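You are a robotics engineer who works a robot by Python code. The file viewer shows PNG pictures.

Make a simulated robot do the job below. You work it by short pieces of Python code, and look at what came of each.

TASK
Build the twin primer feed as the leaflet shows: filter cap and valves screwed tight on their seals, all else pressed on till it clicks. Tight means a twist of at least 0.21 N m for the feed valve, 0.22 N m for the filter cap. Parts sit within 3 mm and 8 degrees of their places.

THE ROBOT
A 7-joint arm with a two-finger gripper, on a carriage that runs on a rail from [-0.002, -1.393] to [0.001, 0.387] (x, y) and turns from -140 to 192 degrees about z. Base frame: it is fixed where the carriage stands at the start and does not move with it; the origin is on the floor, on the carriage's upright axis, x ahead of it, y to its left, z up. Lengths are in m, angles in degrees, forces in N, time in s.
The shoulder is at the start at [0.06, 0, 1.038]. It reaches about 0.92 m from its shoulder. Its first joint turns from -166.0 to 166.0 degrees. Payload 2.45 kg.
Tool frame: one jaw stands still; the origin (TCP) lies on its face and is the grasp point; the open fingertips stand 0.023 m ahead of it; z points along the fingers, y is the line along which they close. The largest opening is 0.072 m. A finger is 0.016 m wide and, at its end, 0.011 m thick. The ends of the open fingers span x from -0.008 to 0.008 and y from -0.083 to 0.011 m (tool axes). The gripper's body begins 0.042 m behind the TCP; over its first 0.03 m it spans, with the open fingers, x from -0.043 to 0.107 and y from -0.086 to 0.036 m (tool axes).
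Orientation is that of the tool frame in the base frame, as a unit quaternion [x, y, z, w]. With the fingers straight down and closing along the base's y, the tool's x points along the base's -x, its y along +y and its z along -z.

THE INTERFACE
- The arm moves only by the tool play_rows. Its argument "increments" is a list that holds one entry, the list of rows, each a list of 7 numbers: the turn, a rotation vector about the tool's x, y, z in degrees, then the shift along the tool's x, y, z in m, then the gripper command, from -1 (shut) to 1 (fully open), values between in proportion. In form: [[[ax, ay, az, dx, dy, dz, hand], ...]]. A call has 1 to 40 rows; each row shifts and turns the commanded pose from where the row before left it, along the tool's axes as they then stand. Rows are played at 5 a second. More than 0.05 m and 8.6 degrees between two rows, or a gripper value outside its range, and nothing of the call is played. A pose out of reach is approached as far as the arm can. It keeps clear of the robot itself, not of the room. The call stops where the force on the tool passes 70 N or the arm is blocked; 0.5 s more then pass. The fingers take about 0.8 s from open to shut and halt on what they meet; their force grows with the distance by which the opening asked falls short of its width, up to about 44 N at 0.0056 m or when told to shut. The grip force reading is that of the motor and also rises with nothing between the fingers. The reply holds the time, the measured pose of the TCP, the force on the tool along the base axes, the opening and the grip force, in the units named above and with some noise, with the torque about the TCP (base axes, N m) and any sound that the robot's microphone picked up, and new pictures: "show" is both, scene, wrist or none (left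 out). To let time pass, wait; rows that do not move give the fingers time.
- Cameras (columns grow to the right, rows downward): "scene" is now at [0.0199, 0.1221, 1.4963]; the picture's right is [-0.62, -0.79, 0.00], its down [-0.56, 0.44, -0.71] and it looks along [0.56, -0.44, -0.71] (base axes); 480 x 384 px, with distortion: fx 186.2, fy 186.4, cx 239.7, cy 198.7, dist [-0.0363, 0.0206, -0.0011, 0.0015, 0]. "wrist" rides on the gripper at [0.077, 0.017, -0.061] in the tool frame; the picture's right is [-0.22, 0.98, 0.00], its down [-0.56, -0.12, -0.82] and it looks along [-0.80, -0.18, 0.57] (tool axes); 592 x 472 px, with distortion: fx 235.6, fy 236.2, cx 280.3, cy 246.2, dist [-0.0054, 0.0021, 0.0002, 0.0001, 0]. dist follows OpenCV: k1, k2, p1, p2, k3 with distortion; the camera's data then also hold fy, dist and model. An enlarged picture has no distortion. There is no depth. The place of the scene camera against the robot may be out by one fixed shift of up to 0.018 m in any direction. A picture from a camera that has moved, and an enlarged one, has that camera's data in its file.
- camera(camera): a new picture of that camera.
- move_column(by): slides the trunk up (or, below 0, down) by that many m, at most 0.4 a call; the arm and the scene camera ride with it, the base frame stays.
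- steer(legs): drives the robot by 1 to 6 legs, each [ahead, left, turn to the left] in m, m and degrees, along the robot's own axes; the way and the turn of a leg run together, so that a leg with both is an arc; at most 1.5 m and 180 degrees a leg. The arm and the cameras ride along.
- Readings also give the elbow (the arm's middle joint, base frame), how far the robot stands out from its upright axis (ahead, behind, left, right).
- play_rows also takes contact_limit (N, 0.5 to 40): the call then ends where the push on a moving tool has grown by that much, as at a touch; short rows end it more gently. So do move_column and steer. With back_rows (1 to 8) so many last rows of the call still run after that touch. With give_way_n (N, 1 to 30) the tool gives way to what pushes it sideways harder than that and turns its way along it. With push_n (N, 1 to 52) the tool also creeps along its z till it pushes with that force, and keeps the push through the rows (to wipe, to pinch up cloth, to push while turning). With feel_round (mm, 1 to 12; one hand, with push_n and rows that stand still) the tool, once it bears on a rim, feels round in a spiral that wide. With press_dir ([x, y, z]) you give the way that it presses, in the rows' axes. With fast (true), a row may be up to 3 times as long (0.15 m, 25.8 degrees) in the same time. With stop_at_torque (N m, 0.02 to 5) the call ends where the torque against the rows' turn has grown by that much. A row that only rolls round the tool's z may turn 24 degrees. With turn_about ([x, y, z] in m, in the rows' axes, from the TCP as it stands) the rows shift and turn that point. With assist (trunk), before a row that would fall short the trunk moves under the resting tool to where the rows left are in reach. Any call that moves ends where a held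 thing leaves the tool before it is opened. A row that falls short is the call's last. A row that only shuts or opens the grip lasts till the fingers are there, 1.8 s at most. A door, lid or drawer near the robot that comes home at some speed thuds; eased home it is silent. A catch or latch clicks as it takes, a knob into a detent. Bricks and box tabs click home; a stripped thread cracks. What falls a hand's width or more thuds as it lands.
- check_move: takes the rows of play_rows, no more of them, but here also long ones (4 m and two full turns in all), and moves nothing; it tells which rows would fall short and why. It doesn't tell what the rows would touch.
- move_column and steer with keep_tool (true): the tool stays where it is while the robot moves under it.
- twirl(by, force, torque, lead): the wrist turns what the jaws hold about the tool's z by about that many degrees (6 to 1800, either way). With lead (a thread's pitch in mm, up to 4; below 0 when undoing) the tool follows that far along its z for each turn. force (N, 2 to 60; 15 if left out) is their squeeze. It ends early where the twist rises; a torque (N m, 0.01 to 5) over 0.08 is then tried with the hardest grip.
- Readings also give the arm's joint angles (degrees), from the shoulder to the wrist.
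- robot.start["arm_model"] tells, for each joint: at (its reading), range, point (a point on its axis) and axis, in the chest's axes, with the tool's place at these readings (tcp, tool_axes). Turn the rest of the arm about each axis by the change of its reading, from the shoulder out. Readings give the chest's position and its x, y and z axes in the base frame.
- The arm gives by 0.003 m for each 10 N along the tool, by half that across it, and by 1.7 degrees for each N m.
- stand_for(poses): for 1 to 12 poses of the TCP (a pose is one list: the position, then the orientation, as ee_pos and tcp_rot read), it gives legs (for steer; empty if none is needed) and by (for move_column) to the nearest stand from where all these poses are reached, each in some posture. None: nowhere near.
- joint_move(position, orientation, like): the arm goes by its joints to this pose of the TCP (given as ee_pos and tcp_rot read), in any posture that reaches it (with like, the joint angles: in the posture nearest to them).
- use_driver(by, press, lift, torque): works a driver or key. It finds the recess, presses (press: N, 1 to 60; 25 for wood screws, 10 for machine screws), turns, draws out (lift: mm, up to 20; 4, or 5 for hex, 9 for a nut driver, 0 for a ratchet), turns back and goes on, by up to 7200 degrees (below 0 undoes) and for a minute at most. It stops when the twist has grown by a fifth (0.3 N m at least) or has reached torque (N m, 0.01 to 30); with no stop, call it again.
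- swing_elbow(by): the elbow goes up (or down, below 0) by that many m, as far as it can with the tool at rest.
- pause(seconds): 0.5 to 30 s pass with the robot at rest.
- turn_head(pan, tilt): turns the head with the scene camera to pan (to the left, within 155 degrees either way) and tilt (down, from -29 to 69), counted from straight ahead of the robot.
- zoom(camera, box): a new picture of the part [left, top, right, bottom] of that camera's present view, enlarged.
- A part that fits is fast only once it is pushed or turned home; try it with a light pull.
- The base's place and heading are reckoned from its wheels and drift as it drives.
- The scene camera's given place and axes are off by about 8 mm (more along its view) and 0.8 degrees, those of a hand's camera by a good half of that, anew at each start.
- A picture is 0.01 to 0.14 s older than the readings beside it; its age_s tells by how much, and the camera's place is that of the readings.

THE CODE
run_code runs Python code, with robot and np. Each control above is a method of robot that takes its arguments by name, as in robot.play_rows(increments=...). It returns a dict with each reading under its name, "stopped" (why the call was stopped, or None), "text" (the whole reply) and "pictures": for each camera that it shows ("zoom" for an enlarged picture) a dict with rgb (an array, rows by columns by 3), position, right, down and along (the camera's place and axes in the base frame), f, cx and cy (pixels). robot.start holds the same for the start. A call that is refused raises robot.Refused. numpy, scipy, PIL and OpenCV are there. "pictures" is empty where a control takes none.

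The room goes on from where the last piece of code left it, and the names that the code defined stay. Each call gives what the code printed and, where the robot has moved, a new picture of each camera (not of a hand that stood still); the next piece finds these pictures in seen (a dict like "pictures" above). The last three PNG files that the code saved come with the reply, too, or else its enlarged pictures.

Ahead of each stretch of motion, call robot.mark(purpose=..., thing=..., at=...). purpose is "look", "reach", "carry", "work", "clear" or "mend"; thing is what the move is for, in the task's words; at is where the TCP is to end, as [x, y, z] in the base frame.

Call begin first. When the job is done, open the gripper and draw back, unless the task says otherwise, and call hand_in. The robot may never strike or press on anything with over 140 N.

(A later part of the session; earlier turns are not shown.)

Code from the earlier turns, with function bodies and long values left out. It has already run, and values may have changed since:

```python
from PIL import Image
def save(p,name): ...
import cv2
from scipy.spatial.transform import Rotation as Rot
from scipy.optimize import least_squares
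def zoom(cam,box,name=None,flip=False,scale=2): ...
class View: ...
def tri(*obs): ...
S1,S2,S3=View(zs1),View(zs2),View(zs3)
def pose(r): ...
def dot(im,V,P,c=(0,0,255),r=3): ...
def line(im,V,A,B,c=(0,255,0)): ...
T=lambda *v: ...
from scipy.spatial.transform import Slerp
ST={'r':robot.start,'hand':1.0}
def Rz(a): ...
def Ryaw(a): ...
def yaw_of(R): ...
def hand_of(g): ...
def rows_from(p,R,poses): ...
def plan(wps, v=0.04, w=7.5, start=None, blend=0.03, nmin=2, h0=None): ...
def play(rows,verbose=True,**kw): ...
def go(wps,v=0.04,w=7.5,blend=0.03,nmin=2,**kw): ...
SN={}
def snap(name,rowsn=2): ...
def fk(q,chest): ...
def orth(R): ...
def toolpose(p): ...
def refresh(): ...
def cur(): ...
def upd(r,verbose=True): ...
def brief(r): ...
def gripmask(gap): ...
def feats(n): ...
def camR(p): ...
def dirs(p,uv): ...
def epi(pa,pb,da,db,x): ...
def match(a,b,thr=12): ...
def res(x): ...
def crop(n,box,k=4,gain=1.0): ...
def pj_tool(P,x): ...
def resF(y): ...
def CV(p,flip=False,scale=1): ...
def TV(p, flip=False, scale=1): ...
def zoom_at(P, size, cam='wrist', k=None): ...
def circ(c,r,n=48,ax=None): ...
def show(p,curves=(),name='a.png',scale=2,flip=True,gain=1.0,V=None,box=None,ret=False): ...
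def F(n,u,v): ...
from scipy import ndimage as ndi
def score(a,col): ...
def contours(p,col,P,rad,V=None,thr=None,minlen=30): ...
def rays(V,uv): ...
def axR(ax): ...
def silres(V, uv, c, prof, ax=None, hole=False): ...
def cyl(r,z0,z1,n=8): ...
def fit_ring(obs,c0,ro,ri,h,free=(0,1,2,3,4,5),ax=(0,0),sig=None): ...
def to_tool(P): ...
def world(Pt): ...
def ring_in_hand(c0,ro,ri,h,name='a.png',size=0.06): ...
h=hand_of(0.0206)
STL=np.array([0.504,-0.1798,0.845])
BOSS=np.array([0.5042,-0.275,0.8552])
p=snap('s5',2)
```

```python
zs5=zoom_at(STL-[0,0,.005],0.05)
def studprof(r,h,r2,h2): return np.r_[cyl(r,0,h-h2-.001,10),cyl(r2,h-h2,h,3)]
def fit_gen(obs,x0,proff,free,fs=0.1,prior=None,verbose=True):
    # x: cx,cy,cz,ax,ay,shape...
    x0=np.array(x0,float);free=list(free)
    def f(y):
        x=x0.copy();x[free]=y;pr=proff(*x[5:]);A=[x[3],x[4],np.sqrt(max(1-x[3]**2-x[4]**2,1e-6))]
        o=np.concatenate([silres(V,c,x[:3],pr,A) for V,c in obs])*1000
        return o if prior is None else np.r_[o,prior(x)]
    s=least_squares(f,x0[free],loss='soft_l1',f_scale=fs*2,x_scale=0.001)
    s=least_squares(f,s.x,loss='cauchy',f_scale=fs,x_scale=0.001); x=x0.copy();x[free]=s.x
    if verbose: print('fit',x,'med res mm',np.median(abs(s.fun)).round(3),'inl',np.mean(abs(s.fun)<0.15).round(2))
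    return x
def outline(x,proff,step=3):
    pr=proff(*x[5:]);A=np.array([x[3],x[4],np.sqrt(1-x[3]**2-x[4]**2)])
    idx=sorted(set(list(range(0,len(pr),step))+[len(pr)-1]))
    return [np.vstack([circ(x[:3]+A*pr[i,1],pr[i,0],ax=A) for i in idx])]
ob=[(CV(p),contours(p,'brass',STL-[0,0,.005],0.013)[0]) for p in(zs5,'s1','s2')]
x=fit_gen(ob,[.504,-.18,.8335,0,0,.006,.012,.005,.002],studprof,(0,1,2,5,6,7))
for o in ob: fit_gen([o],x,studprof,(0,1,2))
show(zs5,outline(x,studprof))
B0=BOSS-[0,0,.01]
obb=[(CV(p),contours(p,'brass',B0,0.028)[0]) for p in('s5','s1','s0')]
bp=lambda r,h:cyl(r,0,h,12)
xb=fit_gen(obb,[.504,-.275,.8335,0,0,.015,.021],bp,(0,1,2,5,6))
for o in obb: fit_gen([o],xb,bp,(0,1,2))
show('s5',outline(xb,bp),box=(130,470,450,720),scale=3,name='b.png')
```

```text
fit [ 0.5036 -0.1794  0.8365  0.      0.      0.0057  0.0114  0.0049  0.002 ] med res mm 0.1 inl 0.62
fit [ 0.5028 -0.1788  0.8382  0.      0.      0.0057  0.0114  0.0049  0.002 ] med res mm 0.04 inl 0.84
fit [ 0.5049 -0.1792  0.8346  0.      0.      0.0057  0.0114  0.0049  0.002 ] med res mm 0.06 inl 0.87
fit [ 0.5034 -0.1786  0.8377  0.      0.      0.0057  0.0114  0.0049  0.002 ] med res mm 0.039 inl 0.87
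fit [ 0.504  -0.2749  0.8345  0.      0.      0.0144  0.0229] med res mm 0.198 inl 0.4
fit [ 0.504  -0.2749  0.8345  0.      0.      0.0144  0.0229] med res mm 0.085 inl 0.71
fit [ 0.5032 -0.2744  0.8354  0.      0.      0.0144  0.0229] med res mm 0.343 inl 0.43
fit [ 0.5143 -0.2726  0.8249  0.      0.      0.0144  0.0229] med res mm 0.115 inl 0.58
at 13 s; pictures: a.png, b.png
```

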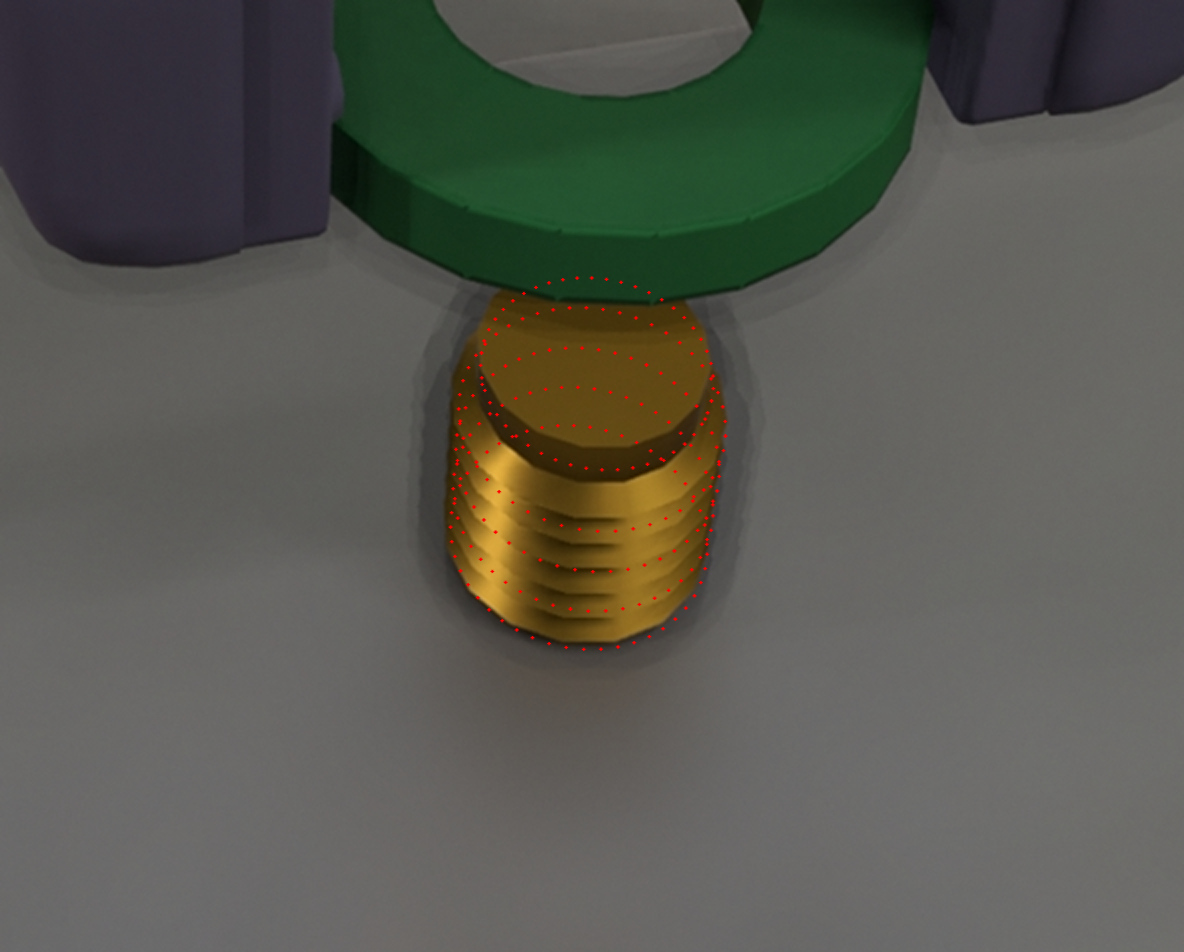

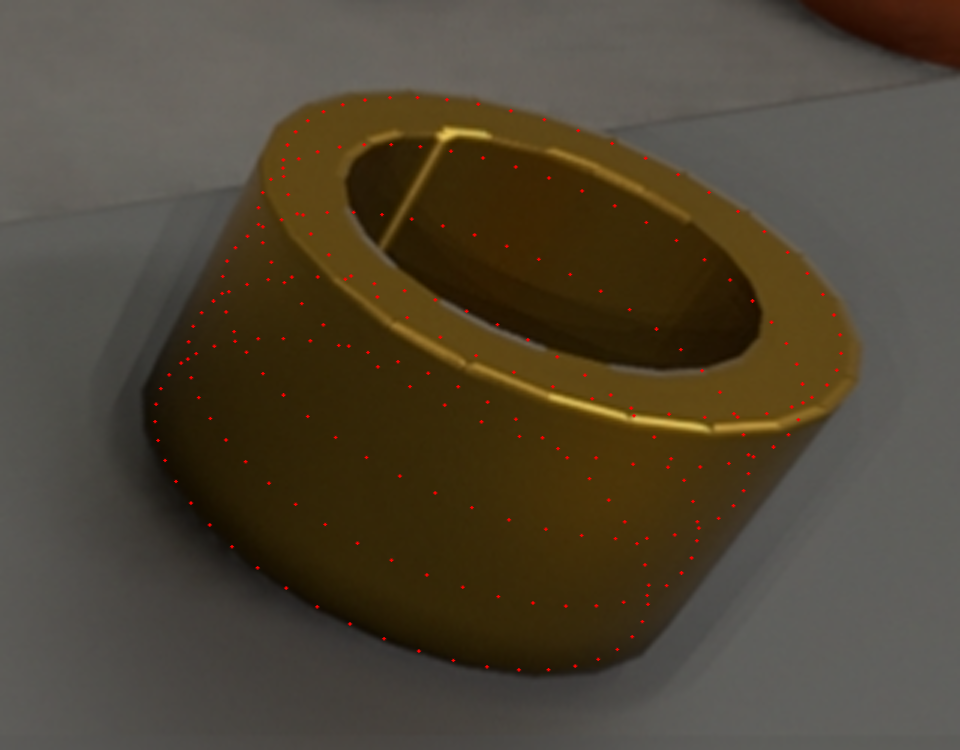

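```python
def sil_points(V,c,prof,ax=None,n=120,holes=False):
    # outline of a body of revolution in the picture: points and outward normals
    A=np.array([0,0,1.]) if ax is None else np.array(ax)/np.linalg.norm(ax)
    Cs=[V.proj(circ(c+A*z,r,64,A)) for r,z in prof]
    allp=np.vstack(Cs); lo=allp.min(0)-3; k=600/np.max(allp.max(0)+3-lo)
    m=np.zeros((640,640),np.uint8)
    for a,b in zip(Cs[:-1],Cs[1:]):
        cv2.fillConvexPoly(m,cv2.convexHull(np.round((np.vstack([a,b])-lo)*k).astype(np.int32)),1)
    cs,_=cv2.findContours(m,cv2.RETR_EXTERNAL,cv2.CHAIN_APPROX_NONE); cc=max(cs,key=len)[:,0].astype(float)
    cc=ndi.gaussian_filter1d(cc,5,axis=0,mode='wrap'); t=np.roll(cc,-3,0)-np.roll(cc,3,0); N=np.c_[t[:,1],-t[:,0]]; N/=np.linalg.norm(N,axis=1)[:,None]
    if np.mean(np.sum(N*(cc-cc.mean(0)),1))<0: N=-N
    i=np.linspace(0,len(cc)-1,n).astype(int); return cc[i]/k+lo,N[i]
def edge_search(p,Q,N,rng=6,ming=1.5,sig=0.8):
    a=p['rgb']; key='_blur'
    if key not in p: p[key]=cv2.GaussianBlur(np.sqrt(a.astype(np.float32)+4)*16,(0,0),sig)
    s=np.arange(-rng,rng+.01,.25); T=np.c_[-N[:,1],N[:,0]]
    acc=0
    for t in(-1.5,0,1.5):
        X=(Q[:,None,:]+s[None,:,None]*N[:,None,:]+t*T[:,None,:]).astype(np.float32)
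        acc=acc+cv2.remap(p[key],X[...,0],X[...,1],cv2.INTER_LINEAR,borderMode=cv2.BORDER_REPLICATE)/3
    g=np.linalg.norm(acc[:,4:]-acc[:,:-4],axis=2); ss=s[2:-2]
    g=ndi.gaussian_filter1d(g,1.5,axis=1)
    i=(g*np.exp(-.5*(ss/rng/1.2)**2)).argmax(1); k=np.arange(len(Q)); H,W=a.shape[:2]
    ok=(g[k,i]>ming)&(i>0)&(i<len(ss)-1)&(Q[:,0]>rng)&(Q[:,1]>rng)&(Q[:,0]<W-rng)&(Q[:,1]<H-rng)
    return (Q+ss[i][:,None]*N)[ok]
def getp(p): return SN[p]['p'] if isinstance(p,str) else p
def edges_for(p,V,x,proff,rng_mm=0.8):
    p=getp(p); A=[x[3],x[4],np.sqrt(1-x[3]**2-x[4]**2)]
    Q,N=sil_points(V,x[:3],proff(*x[5:]),A); d=(x[:3]-V.o)@V.R[:,2]
    return edge_search(p,Q,N,rng=max(2.5,rng_mm*1e-3/d*p['f']))
def refit(p,x,proff,free=(0,1,2),V=None,its=(1.2,0.6,0.4),prior=None,verbose=True):
    V=V or CV(p)
    for i,rg in enumerate(its):
        e=edges_for(p,V,x,proff,rg); x=fit_gen([(V,e)],x,proff,free,prior=prior,verbose=verbose and i==len(its)-1)
    return x,e
def studprof(r,h,r2): return np.r_[cyl(r2,0,0.0003,2),cyl(r,0.001,h-.003,10),cyl(r2,h-.002,h,3)]
xs=np.array([.5036,-.1794,.8355,0,0,.006,.012,.005])
E={}
for n,p in(('s5',zs5),('s1','s1'),('s2','s2')):
    x_,E[n,'L']=refit(p,xs,studprof); E[n,'Lp']=p
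for n in('s1','s0'):
    x_,E[n,'R']=refit(n,np.r_[.5043,-.3704,.8345,xs[3:]],studprof,its=(2,1,.5)); E[n,'Rp']=n
for n in('s5','s1','s0'):
    x_,E[n,'B']=refit(n,np.array([.504,-.275,.8345,0,0,.015,.022]),bp,its=(2,1,.5)); E[n,'Bp']=n
names=['s0','s1','s2','s5']
def resM(y,full=False):
    cx,cy,cz,yw,L,rs,hs,r2,rb,hb=y[:10]; out=[];u=np.array([-np.sin(yw),np.cos(yw),0]);c=np.array([cx,cy,cz])
    for i,n in enumerate(names):
        d=y[10+3*i:13+3*i]
        for k,cc,pr in(('L',c+u*L,studprof(rs,hs,r2)),('R',c-u*L,studprof(rs,hs,r2)),('B',c,bp(rb,hb))):
            if (n,k) in E:
                V=CV(E[n,k+'p']); e=silres(V,E[n,k],cc-d,pr)/(np.linalg.norm(cc-V.o)/700*1.0)
                out.append(np.sign(e)*np.sqrt(np.log1p(e**2))*0.4)
        out.append(d/0.0007)
    return np.concatenate(out)
s=least_squares(resM,np.r_[.504,-.275,.835,0,.095,.006,.012,.005,.015,.022,np.zeros(12)],x_scale=.001); print(s.x[:10]); print(s.x[10:].reshape(-1,3))
y=s.x; u=np.array([-np.sin(y[3]),np.cos(y[3]),0]); MC=y[:3].copy(); SL=MC+u*y[4]; SR=MC-u*y[4]
cL=SL-y[10+9:13+9]; print('stud in this view',cL,to_tool(cL))
show(zs5,outline(np.r_[cL,0,0,y[5:8]],studprof))
```

```text
fit [ 0.5045 -0.1796  0.8349  0.      0.      0.006   0.012   0.005 ] med res mm 0.046 inl 0.9
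fit [ 0.5035 -0.1795  0.8359  0.      0.      0.006   0.012   0.005 ] med res mm 0.084 inl 0.72
fit [ 0.5034 -0.1786  0.8372  0.      0.      0.006   0.012   0.005 ] med res mm 0.076 inl 0.83
fit [ 0.5036 -0.37    0.8355  0.      0.      0.006   0.012   0.005 ] med res mm 0.132 inl 0.57
fit [ 0.499  -0.37    0.8389  0.      0.      0.006   0.012   0.005 ] med res mm 0.171 inl 0.36
fit [ 0.5034 -0.2735  0.8361  0.      0.      0.015   0.022 ] med res mm 0.055 inl 0.9
fit [ 0.5017 -0.2739  0.8377  0.      0.      0.015   0.022 ] med res mm 0.062 inl 0.78
fit [ 0.5022 -0.2756  0.8358  0.      0.      0.015   0.022 ] med res mm 0.078 inl 0.65
[ 0.5036 -0.2747  0.8352 -0.0015  0.0952  0.0059  0.0127  0.005   0.0153  0.0217]
[[ 0.      0.0004  0.0004]
 [-0.     -0.0001 -0.    ]
 [ 0.0002 -0.0001 -0.0001]
 [-0.0002 -0.0002 -0.0003]]
stud in this view [ 0.504  -0.1793  0.8355] [ 0.0012 -0.0128  0.0541]
at 13 s; pictures: a.png
```

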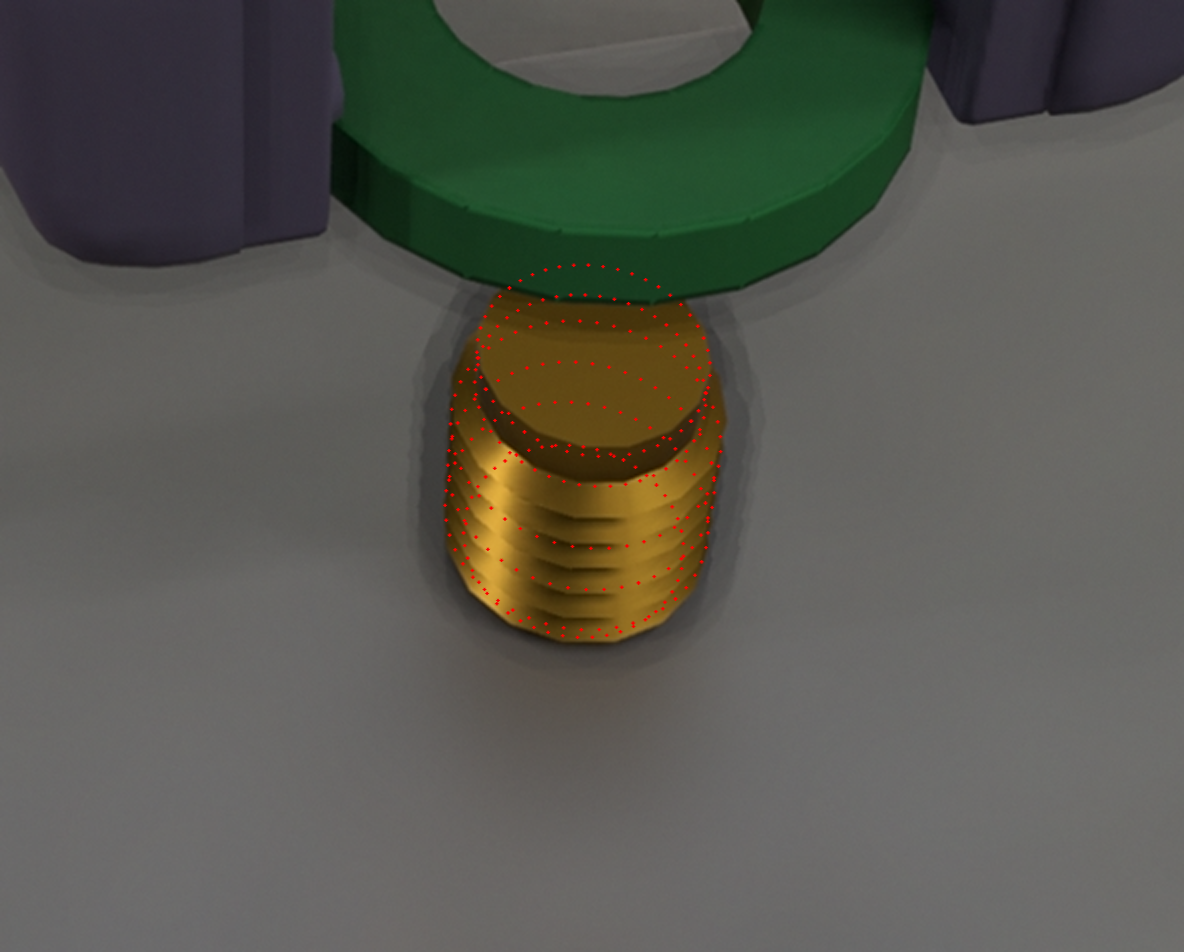

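```python
def rel(d,n=3,hand=None,rot=None,**kw):
    # straight step in world axes from the present pose
    p_,R_=cur(); Q=R_ if rot is None else rot
    w=np.minimum(np.arange(1,n+1),np.arange(n,0,-1)).astype(float); w=np.minimum(w,2); u=np.cumsum(w)/w.sum()
    sl=Slerp([0,1],Rot.from_matrix([R_,Q])); h0=ST['hand']; h1=h0 if hand is None else hand
    return play(rows_from(p_,R_,[(p_+np.array(d)*t,sl(min(t,1)).as_matrix(),h1) for t in u]),**kw)
held=np.array([-0.0002,-0.0118,0.0235])
d=cL+[0,0,0.013+0.002]-world(held); print(d)
rel(d,3)
z=zoom_at(world(held),0.05); show(z,outline(np.r_[SL,0,0,y[5:8]],studprof,20))
xb_,_=refit(zoom_at(MC+[0,0,.01],0.06),np.r_[MC,0,0,y[8:10]],bp,its=(2,1,.5)); print(xb_[:3]-MC, world(held)-SL)
```

```text
[-0.0014 -0.0011 -0.0156]
t=13.9 p=[ 0.5045 -0.1679  0.8724] (ee [0.504, -0.1666, 0.8743]) yaw=0.17 z=[ 0.0005  0.0001 -1.    ] F=[0.1, 0.0, -0.1] T=[0.01, -0.01, -0.05] gap=0.0234 gf=23.6 stop=None q=[10.6, 40.9, -13.6, 112.6, 10.2, 33.1, -46.2] {}
fit [ 0.504  -0.2743  0.8355  0.      0.      0.0153  0.0217] med res mm 0.048 inl 0.95
[0.0004 0.0004 0.0003] [ 0.001  -0.0001  0.0138]
at 14 s; pictures: scene, wrist, a.png
```

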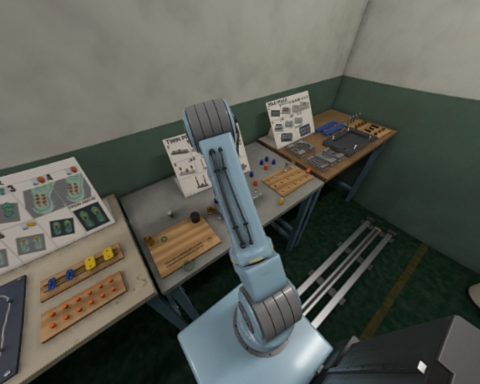

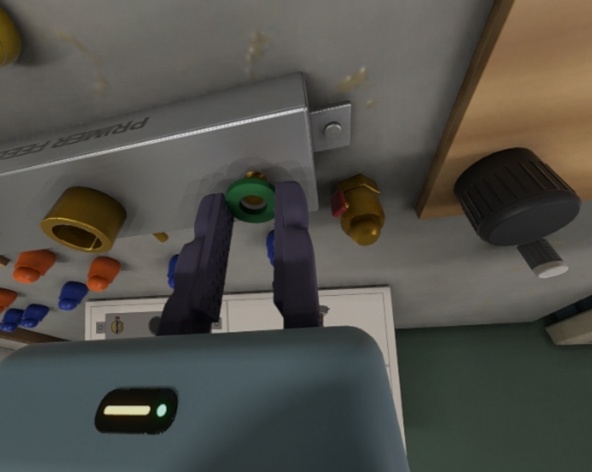

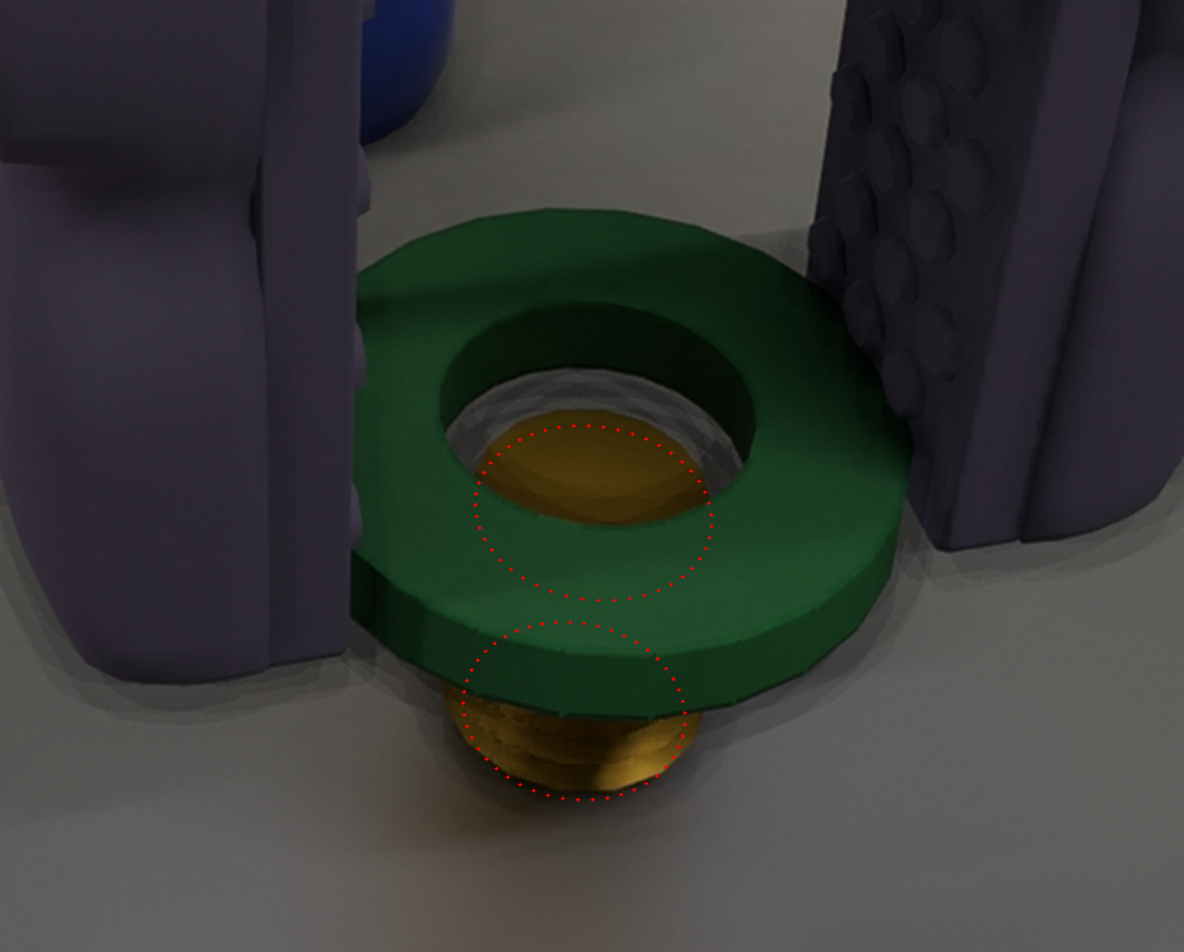

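```python
p_,R_=cur()
zs=[-0.002,-0.005,-0.008,-0.011,-0.0125,-0.0135,-0.0145]
rows=rows_from(p_,R_,[(p_+[-0.0005,0.0003,z],R_,ST['hand']) for z in zs])
r=play(rows,contact_limit=4)
xh=ring_in_hand([0,-0.012,0.02],.0127,.0065,.0038); print(world(held)-SL)
```

```text
t=15.9 p=[ 0.5024 -0.1675  0.8605] (ee [0.5015, -0.1674, 0.8589]) yaw=0.07 z=[ 0.0019 -0.0017 -1.    ] F=[0.7, -1.2, 0.4] T=[0.02, -0.03, 0.0] gap=0.0234 gf=23.2 stop=stopped in row 7: the force on the tool changed by as much as was asked; the commanded pose now lies on the row's line, as far along as the tool got q=[11.1, 42.3, -12.8, 112.9, 11.2, 31.0, -46.0] {'stopped in row 7': "the force on the tool changed by as much as was asked; the commanded pose now lies on the row's line, as far along as the tool got"}
ring [-0.0005 -0.012   0.0202  0.0127  0.0065  0.0038 -0.009   0.01  ] med res mm 0.559
[-0.0011  0.0002  0.0018]
at 16 s; pictures: scene, wrist, a.png
```

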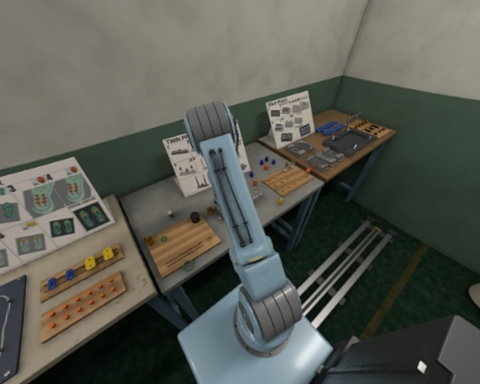

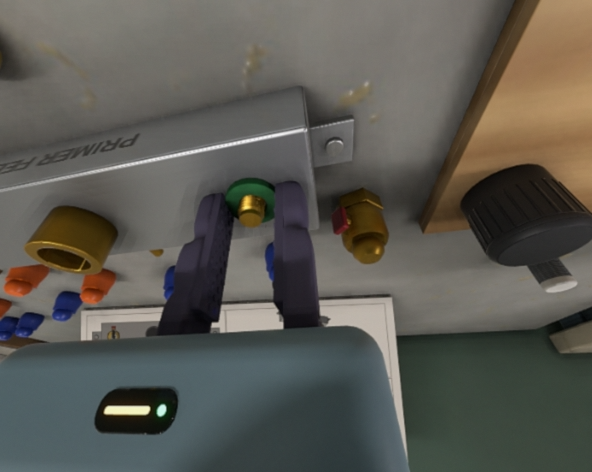

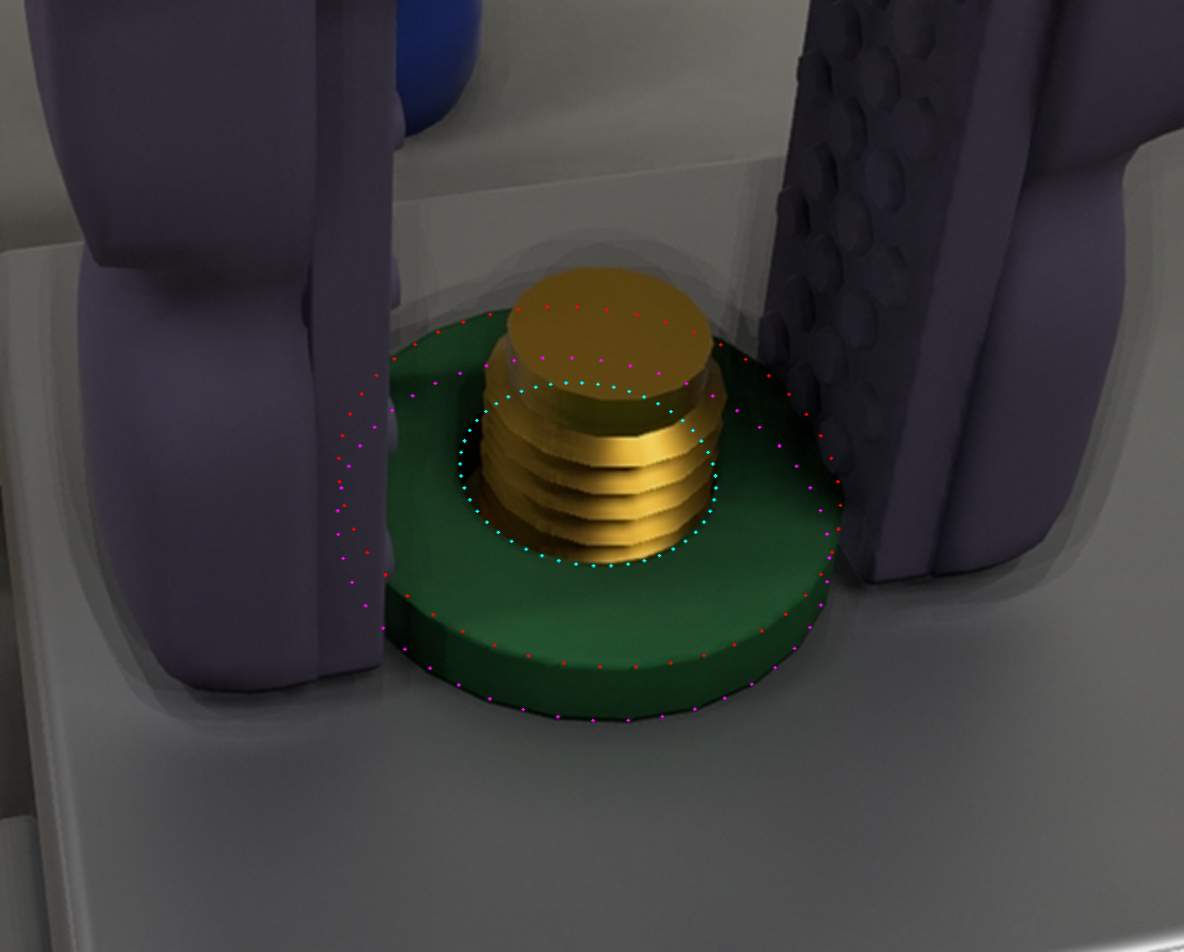

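```python
z=zoom_at(world(held),0.05)
xb_,_=refit(zoom_at(MC+[0,0,.01],0.06),np.r_[MC,0,0,y[8:10]],bp,its=(2,1,.5)); print(xb_[:3]-MC, world(held)-SL-(xb_[:3]-MC))
c=SL+(xb_[:3]-MC)
show(z,outline(np.r_[c,0,0,y[5:8]],studprof,20)+[circ(c,.0127)])
```

```text
fit [ 0.5024 -0.2744  0.8369  0.      0.      0.0153  0.0217] med res mm 0.055 inl 0.85
[-0.0012  0.0003  0.0017] [ 0.0001 -0.0001  0.0001]
at 16 s; pictures: a.png
```

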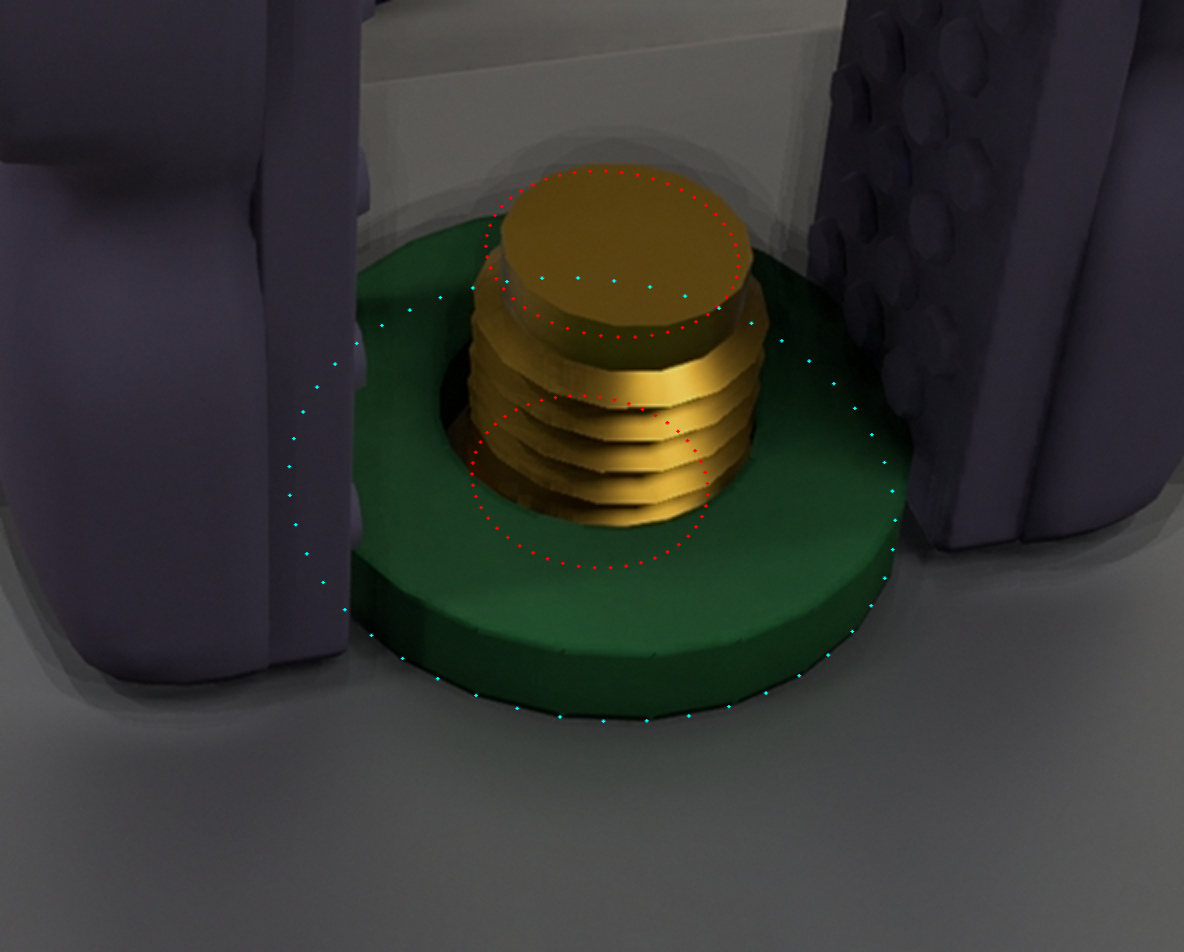

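```python
known=[(S3,280,574,SL+[0,0,.013]),(S3,697,342,SR+[0,0,.013]),(S3,498,434,MC+[0,0,.0217]),(S2,345,271,np.array([.6455,-.0314,.804])),
 (S2,137,301,tri(F('s1',263,294),F('s2',361,412),F('s3',551,374))[0]),(S2,531,303,np.array([.5846,-.0755,.8105])),(S2,353,101,np.array([.7225,-.0733,.8028])),
 (S2,678,226,tri(F('s1',592,378),F('s2',999,606),F('s5',697,284))[0]),(S2,838,694,CV('s0').atz(1532,362,.8115)),(S2,56,665,CV('s0').atz(1738,547,.8155))]
for k in known: print(k[3])
def SV(V,x):
    import copy; W=copy.copy(V); W.o=V.o+V.R@x[3:6]; W.R=V.R@Rot.from_rotvec(x[:3]).as_matrix(); return W
f=lambda x:np.concatenate([(SV(V,x).proj(P)[0]-[u,v])/3 for V,u,v,P in known]+[x[:3]/.014,x[3:]/.015])
s=least_squares(f,np.zeros(6),x_scale=.001,loss='soft_l1'); XS=s.x; print(np.degrees(XS[:3]),XS[3:],np.round(s.fun*3,1))
print('ringB',SV(S2,XS).atz(56,665,.8155),tri((SV(S2,XS),56,665),(CV('s0'),1738,547)))
print('valve2 top',SV(S1,XS).atz(110,166,.854),'big ring',SV(S1,XS).atz(663,550,.81))
print('board corners',SV(S1,XS).atz(305,722,.8115),SV(S2,XS).atz(838,694,.8115), 'table edge',SV(S1,XS).atz(590,725,.8))
```

```text
[ 0.5038 -0.1795  0.8482]
[ 0.5035 -0.3699  0.8482]
[ 0.5036 -0.2747  0.8569]
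[ 0.6455 -0.0314  0.804 ]
[0.651 0.039 0.832]
[ 0.5846 -0.0755  0.8105]
[ 0.7225 -0.0733  0.8028]
[ 0.5563 -0.1229  0.8431]
[ 0.3836 -0.0744  0.8115]
[0.5355 0.1094 0.8155]
[-0.4948 -0.4369 -0.1154] [ 0.0139  0.012  -0.0066] [-2.6  1.   3.6 -0.1  0.5  2.  -2.  -1.7 -6.6 -0.3 -1.4 -1.   1.6  1.6 -2.8  0.3  3.3 -1.  20.8 -0.2 -1.9 -1.6 -0.4  2.8  2.4 -1.3]
ringB [0.5394 0.1145 0.8155] (array([0.5409, 0.1147, 0.8121]), array([0.001, 0.001]))
valve2 top [0.5568 0.1651 0.854 ] big ring [0.3715 0.0863 0.81  ]
board corners [0.386  0.1845 0.8115] [ 0.3839 -0.0734  0.8115] table edge [0.344  0.1241 0.8   ]
at 16 s; pictures: none, as the robot has not moved
```

```python
def tcp_for(C,off,yaw):
    # TCP such that the tool-frame point off lies at world point C
    return np.array(C)-Ryaw(yaw)@np.array(off)
robot.mark(purpose='clear',thing='small seal on the left stud',at=[0.503,-0.166,0.89])
p_,R_=cur(); h=hand_of(0.035)
rows=[[0,0,0,0,0.001,0,hand_of(0.03)],[0,0,0,0,0.001,0,h]]
r=play(rows)
RB=np.array([0.5402,0.1147,0.8115])
T=tcp_for(RB+[0,0,0.022],[0,-0.0148,0.0232],20)
robot.mark(purpose='reach',thing='small seal on the board',at=list(T-[0,0,.022]))
p_,R_=cur()
go([(p_+[0,0,0.05],Ryaw(0)),(T+[0,-0.01,0.05],Ryaw(20)),(T,Ryaw(20))])
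p=snap('s6',2); Image.fromarray(p['rgb'][::-1,::-1]).save('b.png')
z=zoom_at(RB,0.05); co=contours(z,'green',RB,0.022)
x=fit_ring([(CV(z),co)],RB,.0127,.0065,.0038,free=(0,1,2)); print(to_tool(x[:3]))
show(z,[circ(x[:3]+[0,0,x[5]],x[3]),circ(x[:3]+[0,0,x[5]],x[4]),circ(x[:3],x[3])])
```

```text
t=16.6 p=[ 0.5031 -0.1655  0.8591] (ee [0.5017, -0.1637, 0.8593]) yaw=-0.22 z=[ 0.0013 -0.0024 -1.    ] F=[0.4, 0.3, -0.2] T=[0.02, 0.01, -0.01] gap=0.035 gf=0.1 stop=None q=[10.9, 42.2, -12.9, 113.0, 11.5, 31.0, -45.5] {}
t=19.3 p=[0.5332 0.1293 0.8578] (ee [0.5334, 0.129, 0.8577]) yaw=20.07 z=[-0.0032 -0.0007 -1.    ] F=[0.5, 0.0, -0.1] T=[0.02, 0.01, 0.01] gap=0.035 gf=0.0 stop=None q=[-22.9, 43.8, -10.6, 109.1, 7.1, 33.2, -27.1] {}
ring [0.5411 0.117  0.8134 0.0127 0.0065 0.0038 0.     0.    ] med res mm 0.025
[-0.0033 -0.0143  0.0444]
at 19 s; pictures: scene, wrist, b.png, a.png
```

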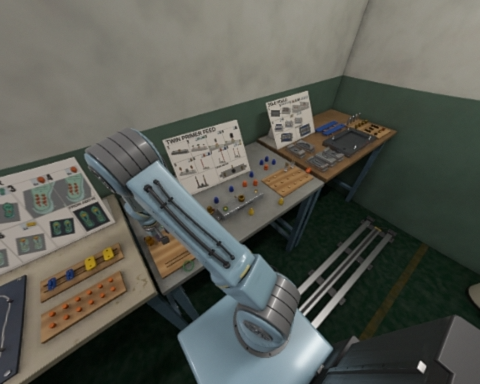

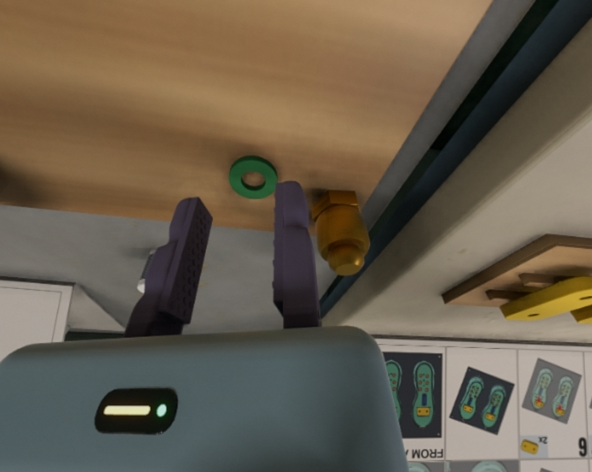

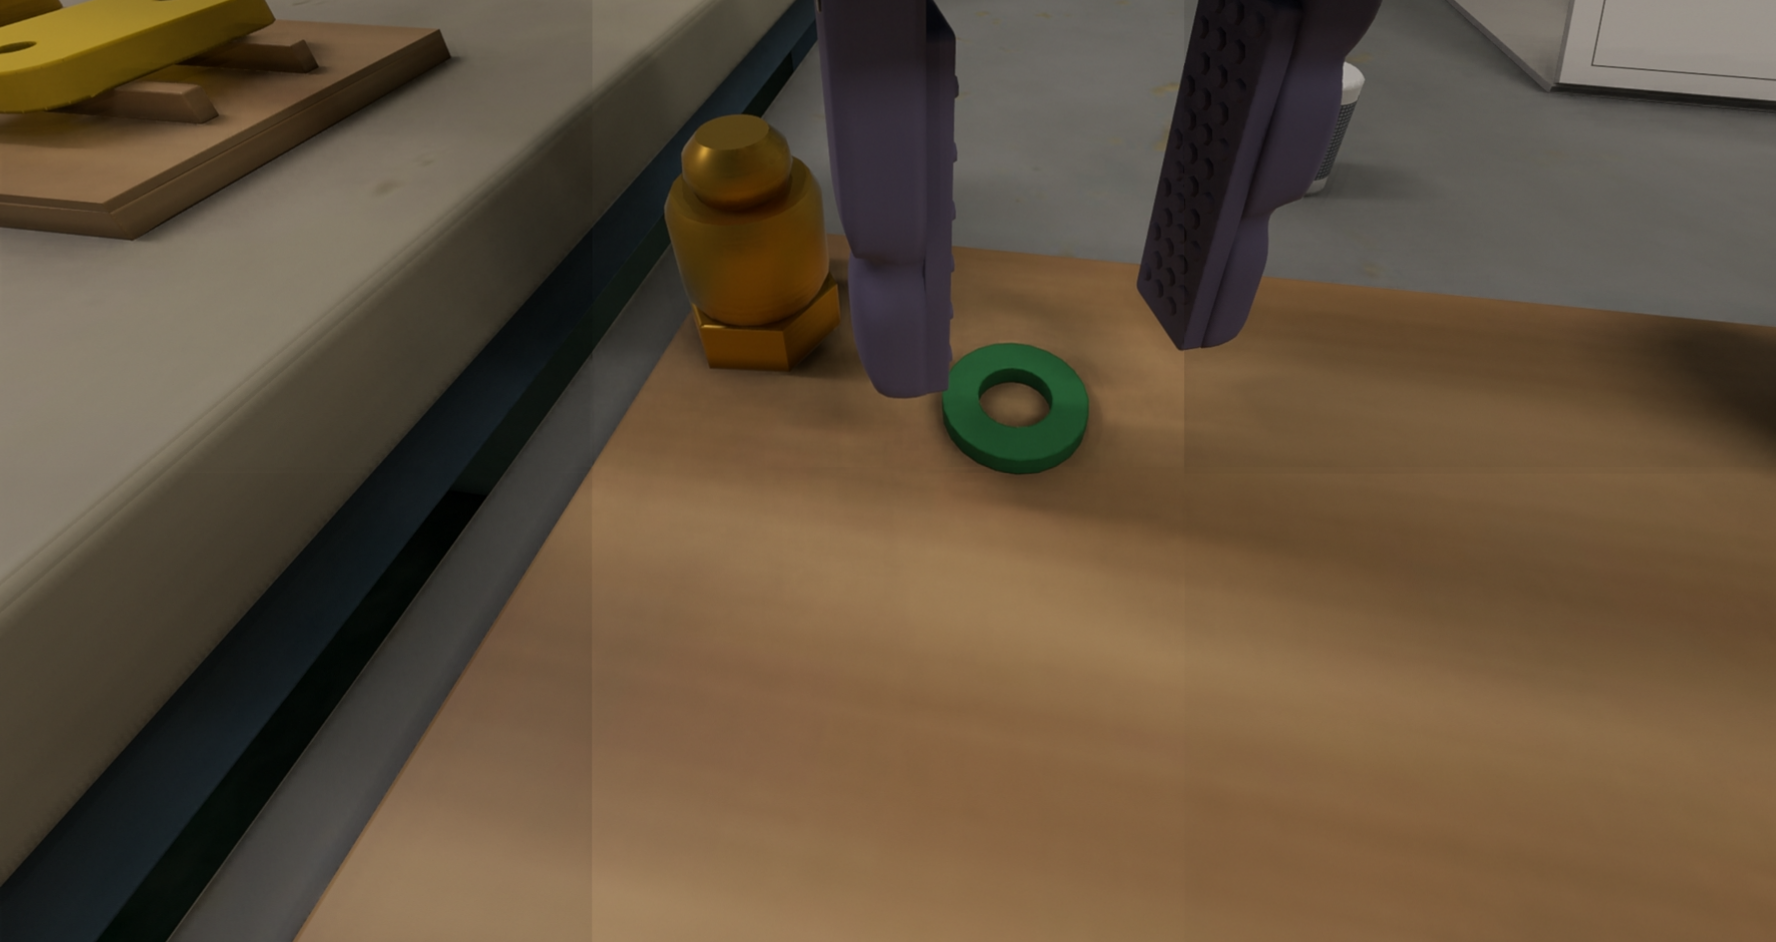

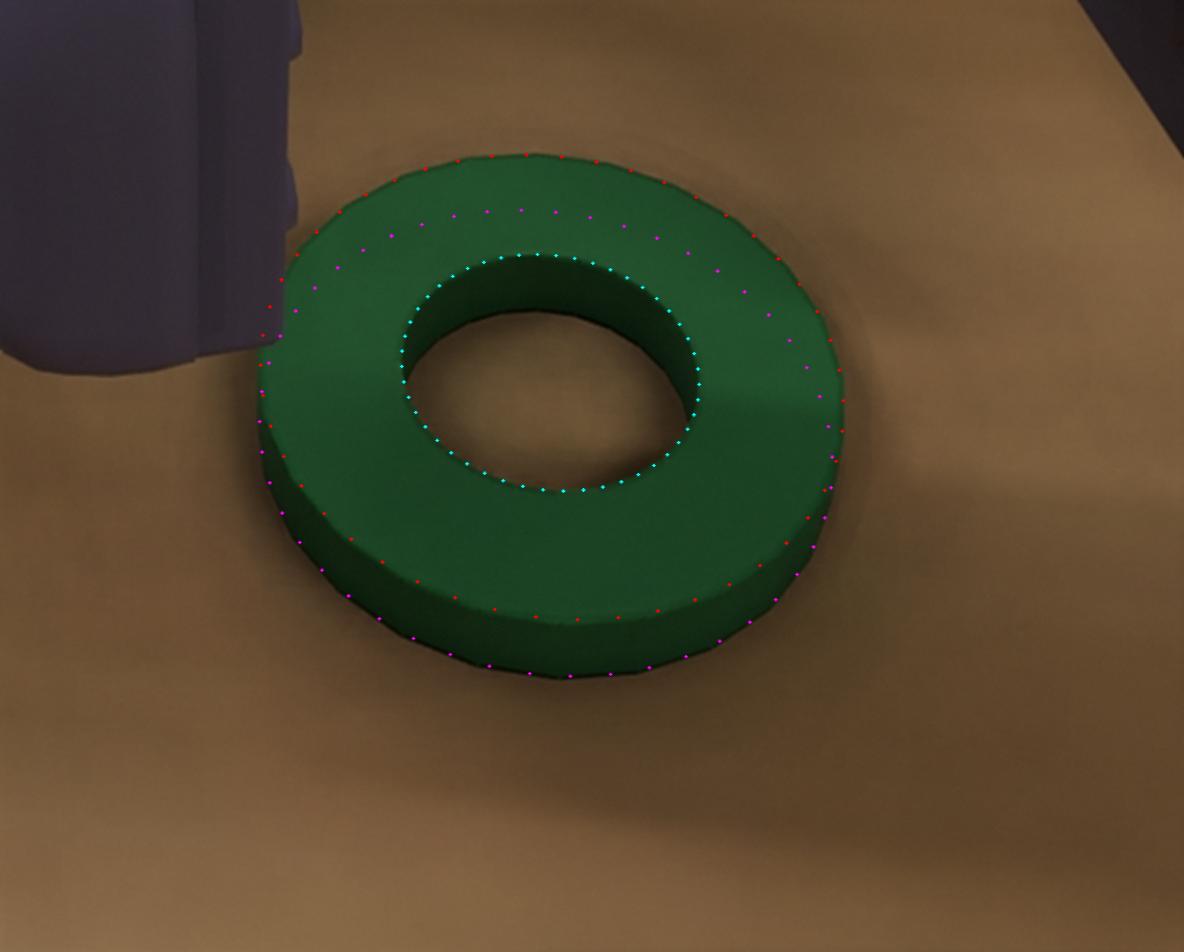

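```python
zv2=zoom_at(np.array([.557,.165,.835]),0.075)
def step_tool(d,n=3,hand=None):
    w=np.minimum(np.minimum(np.arange(1,n+1),np.arange(n,0,-1)).astype(float),2); w/=w.sum()
    return [[0,0,0,*map(float,np.array(d)*k),ST['hand'] if hand is None else hand] for k in w]
rows=[[0,0,0,-0.0015,0.0002,0.006,hand_of(.034)],[0,0,0,-0.0018,0.0002,0.008,hand_of(.033)],[0,0,0,0,0,0.004,hand_of(.032)],[0,0,0,0,0,0.002,hand_of(.032)],[0,0,0,0,0,0.001,hand_of(.032)]]
r=play(rows,contact_limit=3)
z=zoom_at(RB,0.05); co=contours(z,'green',RB+[0,0,.003],0.022)
x=fit_ring([(CV(z),co)],RB,.0127,.0065,.0038,free=(0,1,2)); print(to_tool(x[:3]))
Image.fromarray(zv2['rgb'][::-1,::-1]).resize((1184,952)).save('b.png')
```

```text
t=20.7 p=[0.5361 0.1317 0.8366] (ee [0.5358, 0.1318, 0.836]) yaw=20.07 z=[-0.0042  0.0006 -1.    ] F=[0.6, 0.2, 0.3] T=[-0.03, 0.0, 0.02] gap=0.0323 gf=0.1 stop=None q=[-22.5, 46.5, -9.8, 108.2, 8.1, 31.1, -26.6] {}
ring [0.541  0.1165 0.8126 0.0127 0.0065 0.0038 0.     0.    ] med res mm 0.029
[ 0.0005 -0.0161  0.0239]
at 21 s; pictures: scene, wrist, b.png
```

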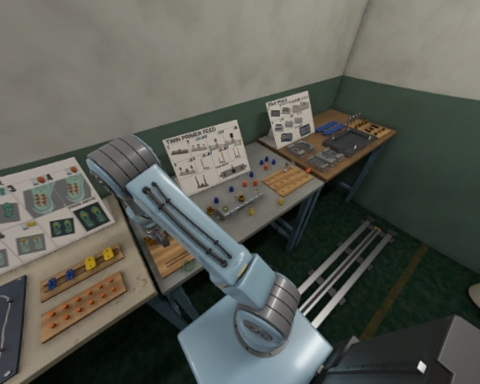

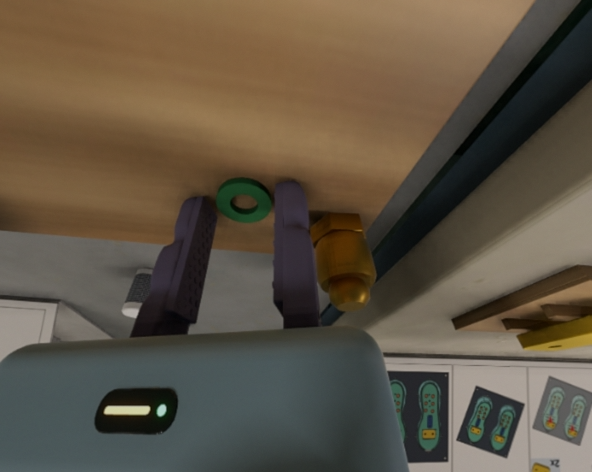

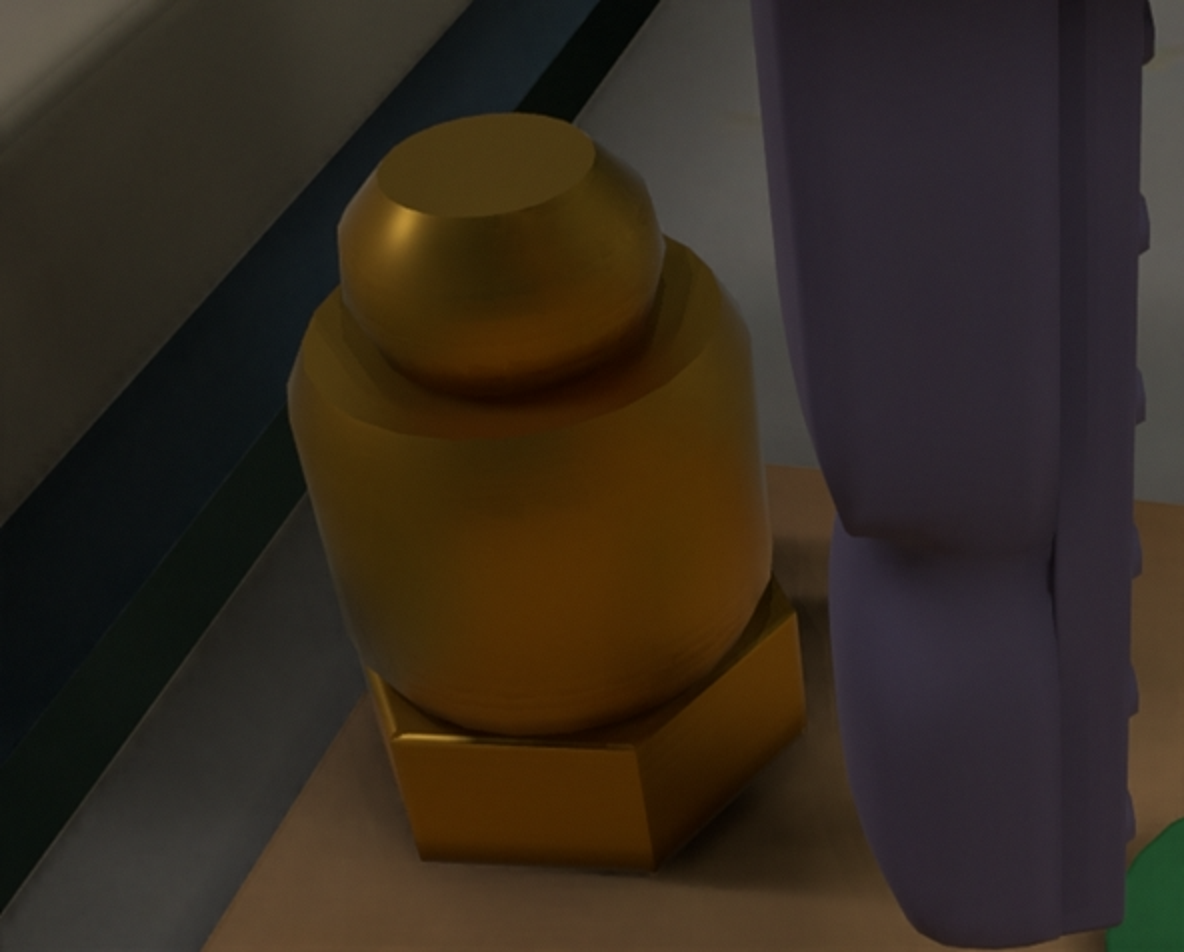

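```python
p=snap('s7',2)
h=hand_of(0.0208)
r=play([[0,0,0,0.0002,-0.0018,0.0002,hand_of(.028)],[0,0,0,0.0002,-0.0017,0.0001,h],[0,0,0,0,0,0,h],[0,0,0,0,0,0,h]])
xh=ring_in_hand([0,-0.012,0.02],.0127,.0065,.0038)
if r['grasp_force']>10 and abs(xh[0])<.003:
    held=xh[:3]+[0,0,.0038]
    T=tcp_for(SR+[0,0,0.013+0.022],held,0)
    robot.mark(purpose='carry',thing='small seal to the right stud',at=list(tcp_for(SR,held,0)))
    p_,R_=cur()
    go([(p_+[0,0,0.075],None),(T+[0,0.02,0.02],Ryaw(0)),(T,Ryaw(0))])
    p=snap('s8',2); Image.fromarray(p['rgb'][::-1,::-1]).save('b.png')
    xh=ring_in_hand([0,-0.012,0.02],.0127,.0065,.0038)
```

```text
t=22.1 p=[0.5371 0.1285 0.836 ] (ee [0.538, 0.1273, 0.8371]) yaw=20.09 z=[-0.0022  0.0011 -1.    ] F=[-0.3, 0.0, 0.9] T=[-0.03, 0.0, 0.0] gap=0.0248 gf=26.2 stop=None q=[-21.9, 46.4, -9.7, 108.2, 8.0, 31.1, -27.1] {'mean force': [-0.1, -0.07, 0.19]}
ring [ 0.0006 -0.0121  0.0181  0.0127  0.0065  0.0038  0.0101 -0.0521] med res mm 0.043
t=25.9 p=[ 0.505  -0.3602  0.8898] (ee [0.5032, -0.3598, 0.8913]) yaw=0.07 z=[ 0.0011  0.0004 -1.    ] F=[-0.5, 0.1, 1.0] T=[-0.01, -0.02, 0.0] gap=0.0248 gf=26.4 stop=None q=[30.0, 48.2, -14.4, 90.2, 2.5, 50.8, -64.8] {}
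ring [-0.     -0.0125  0.0188  0.0127  0.0065  0.0038 -0.0114 -0.0584] med res mm 0.045
at 26 s; pictures: scene, wrist, b.png, a.png
```

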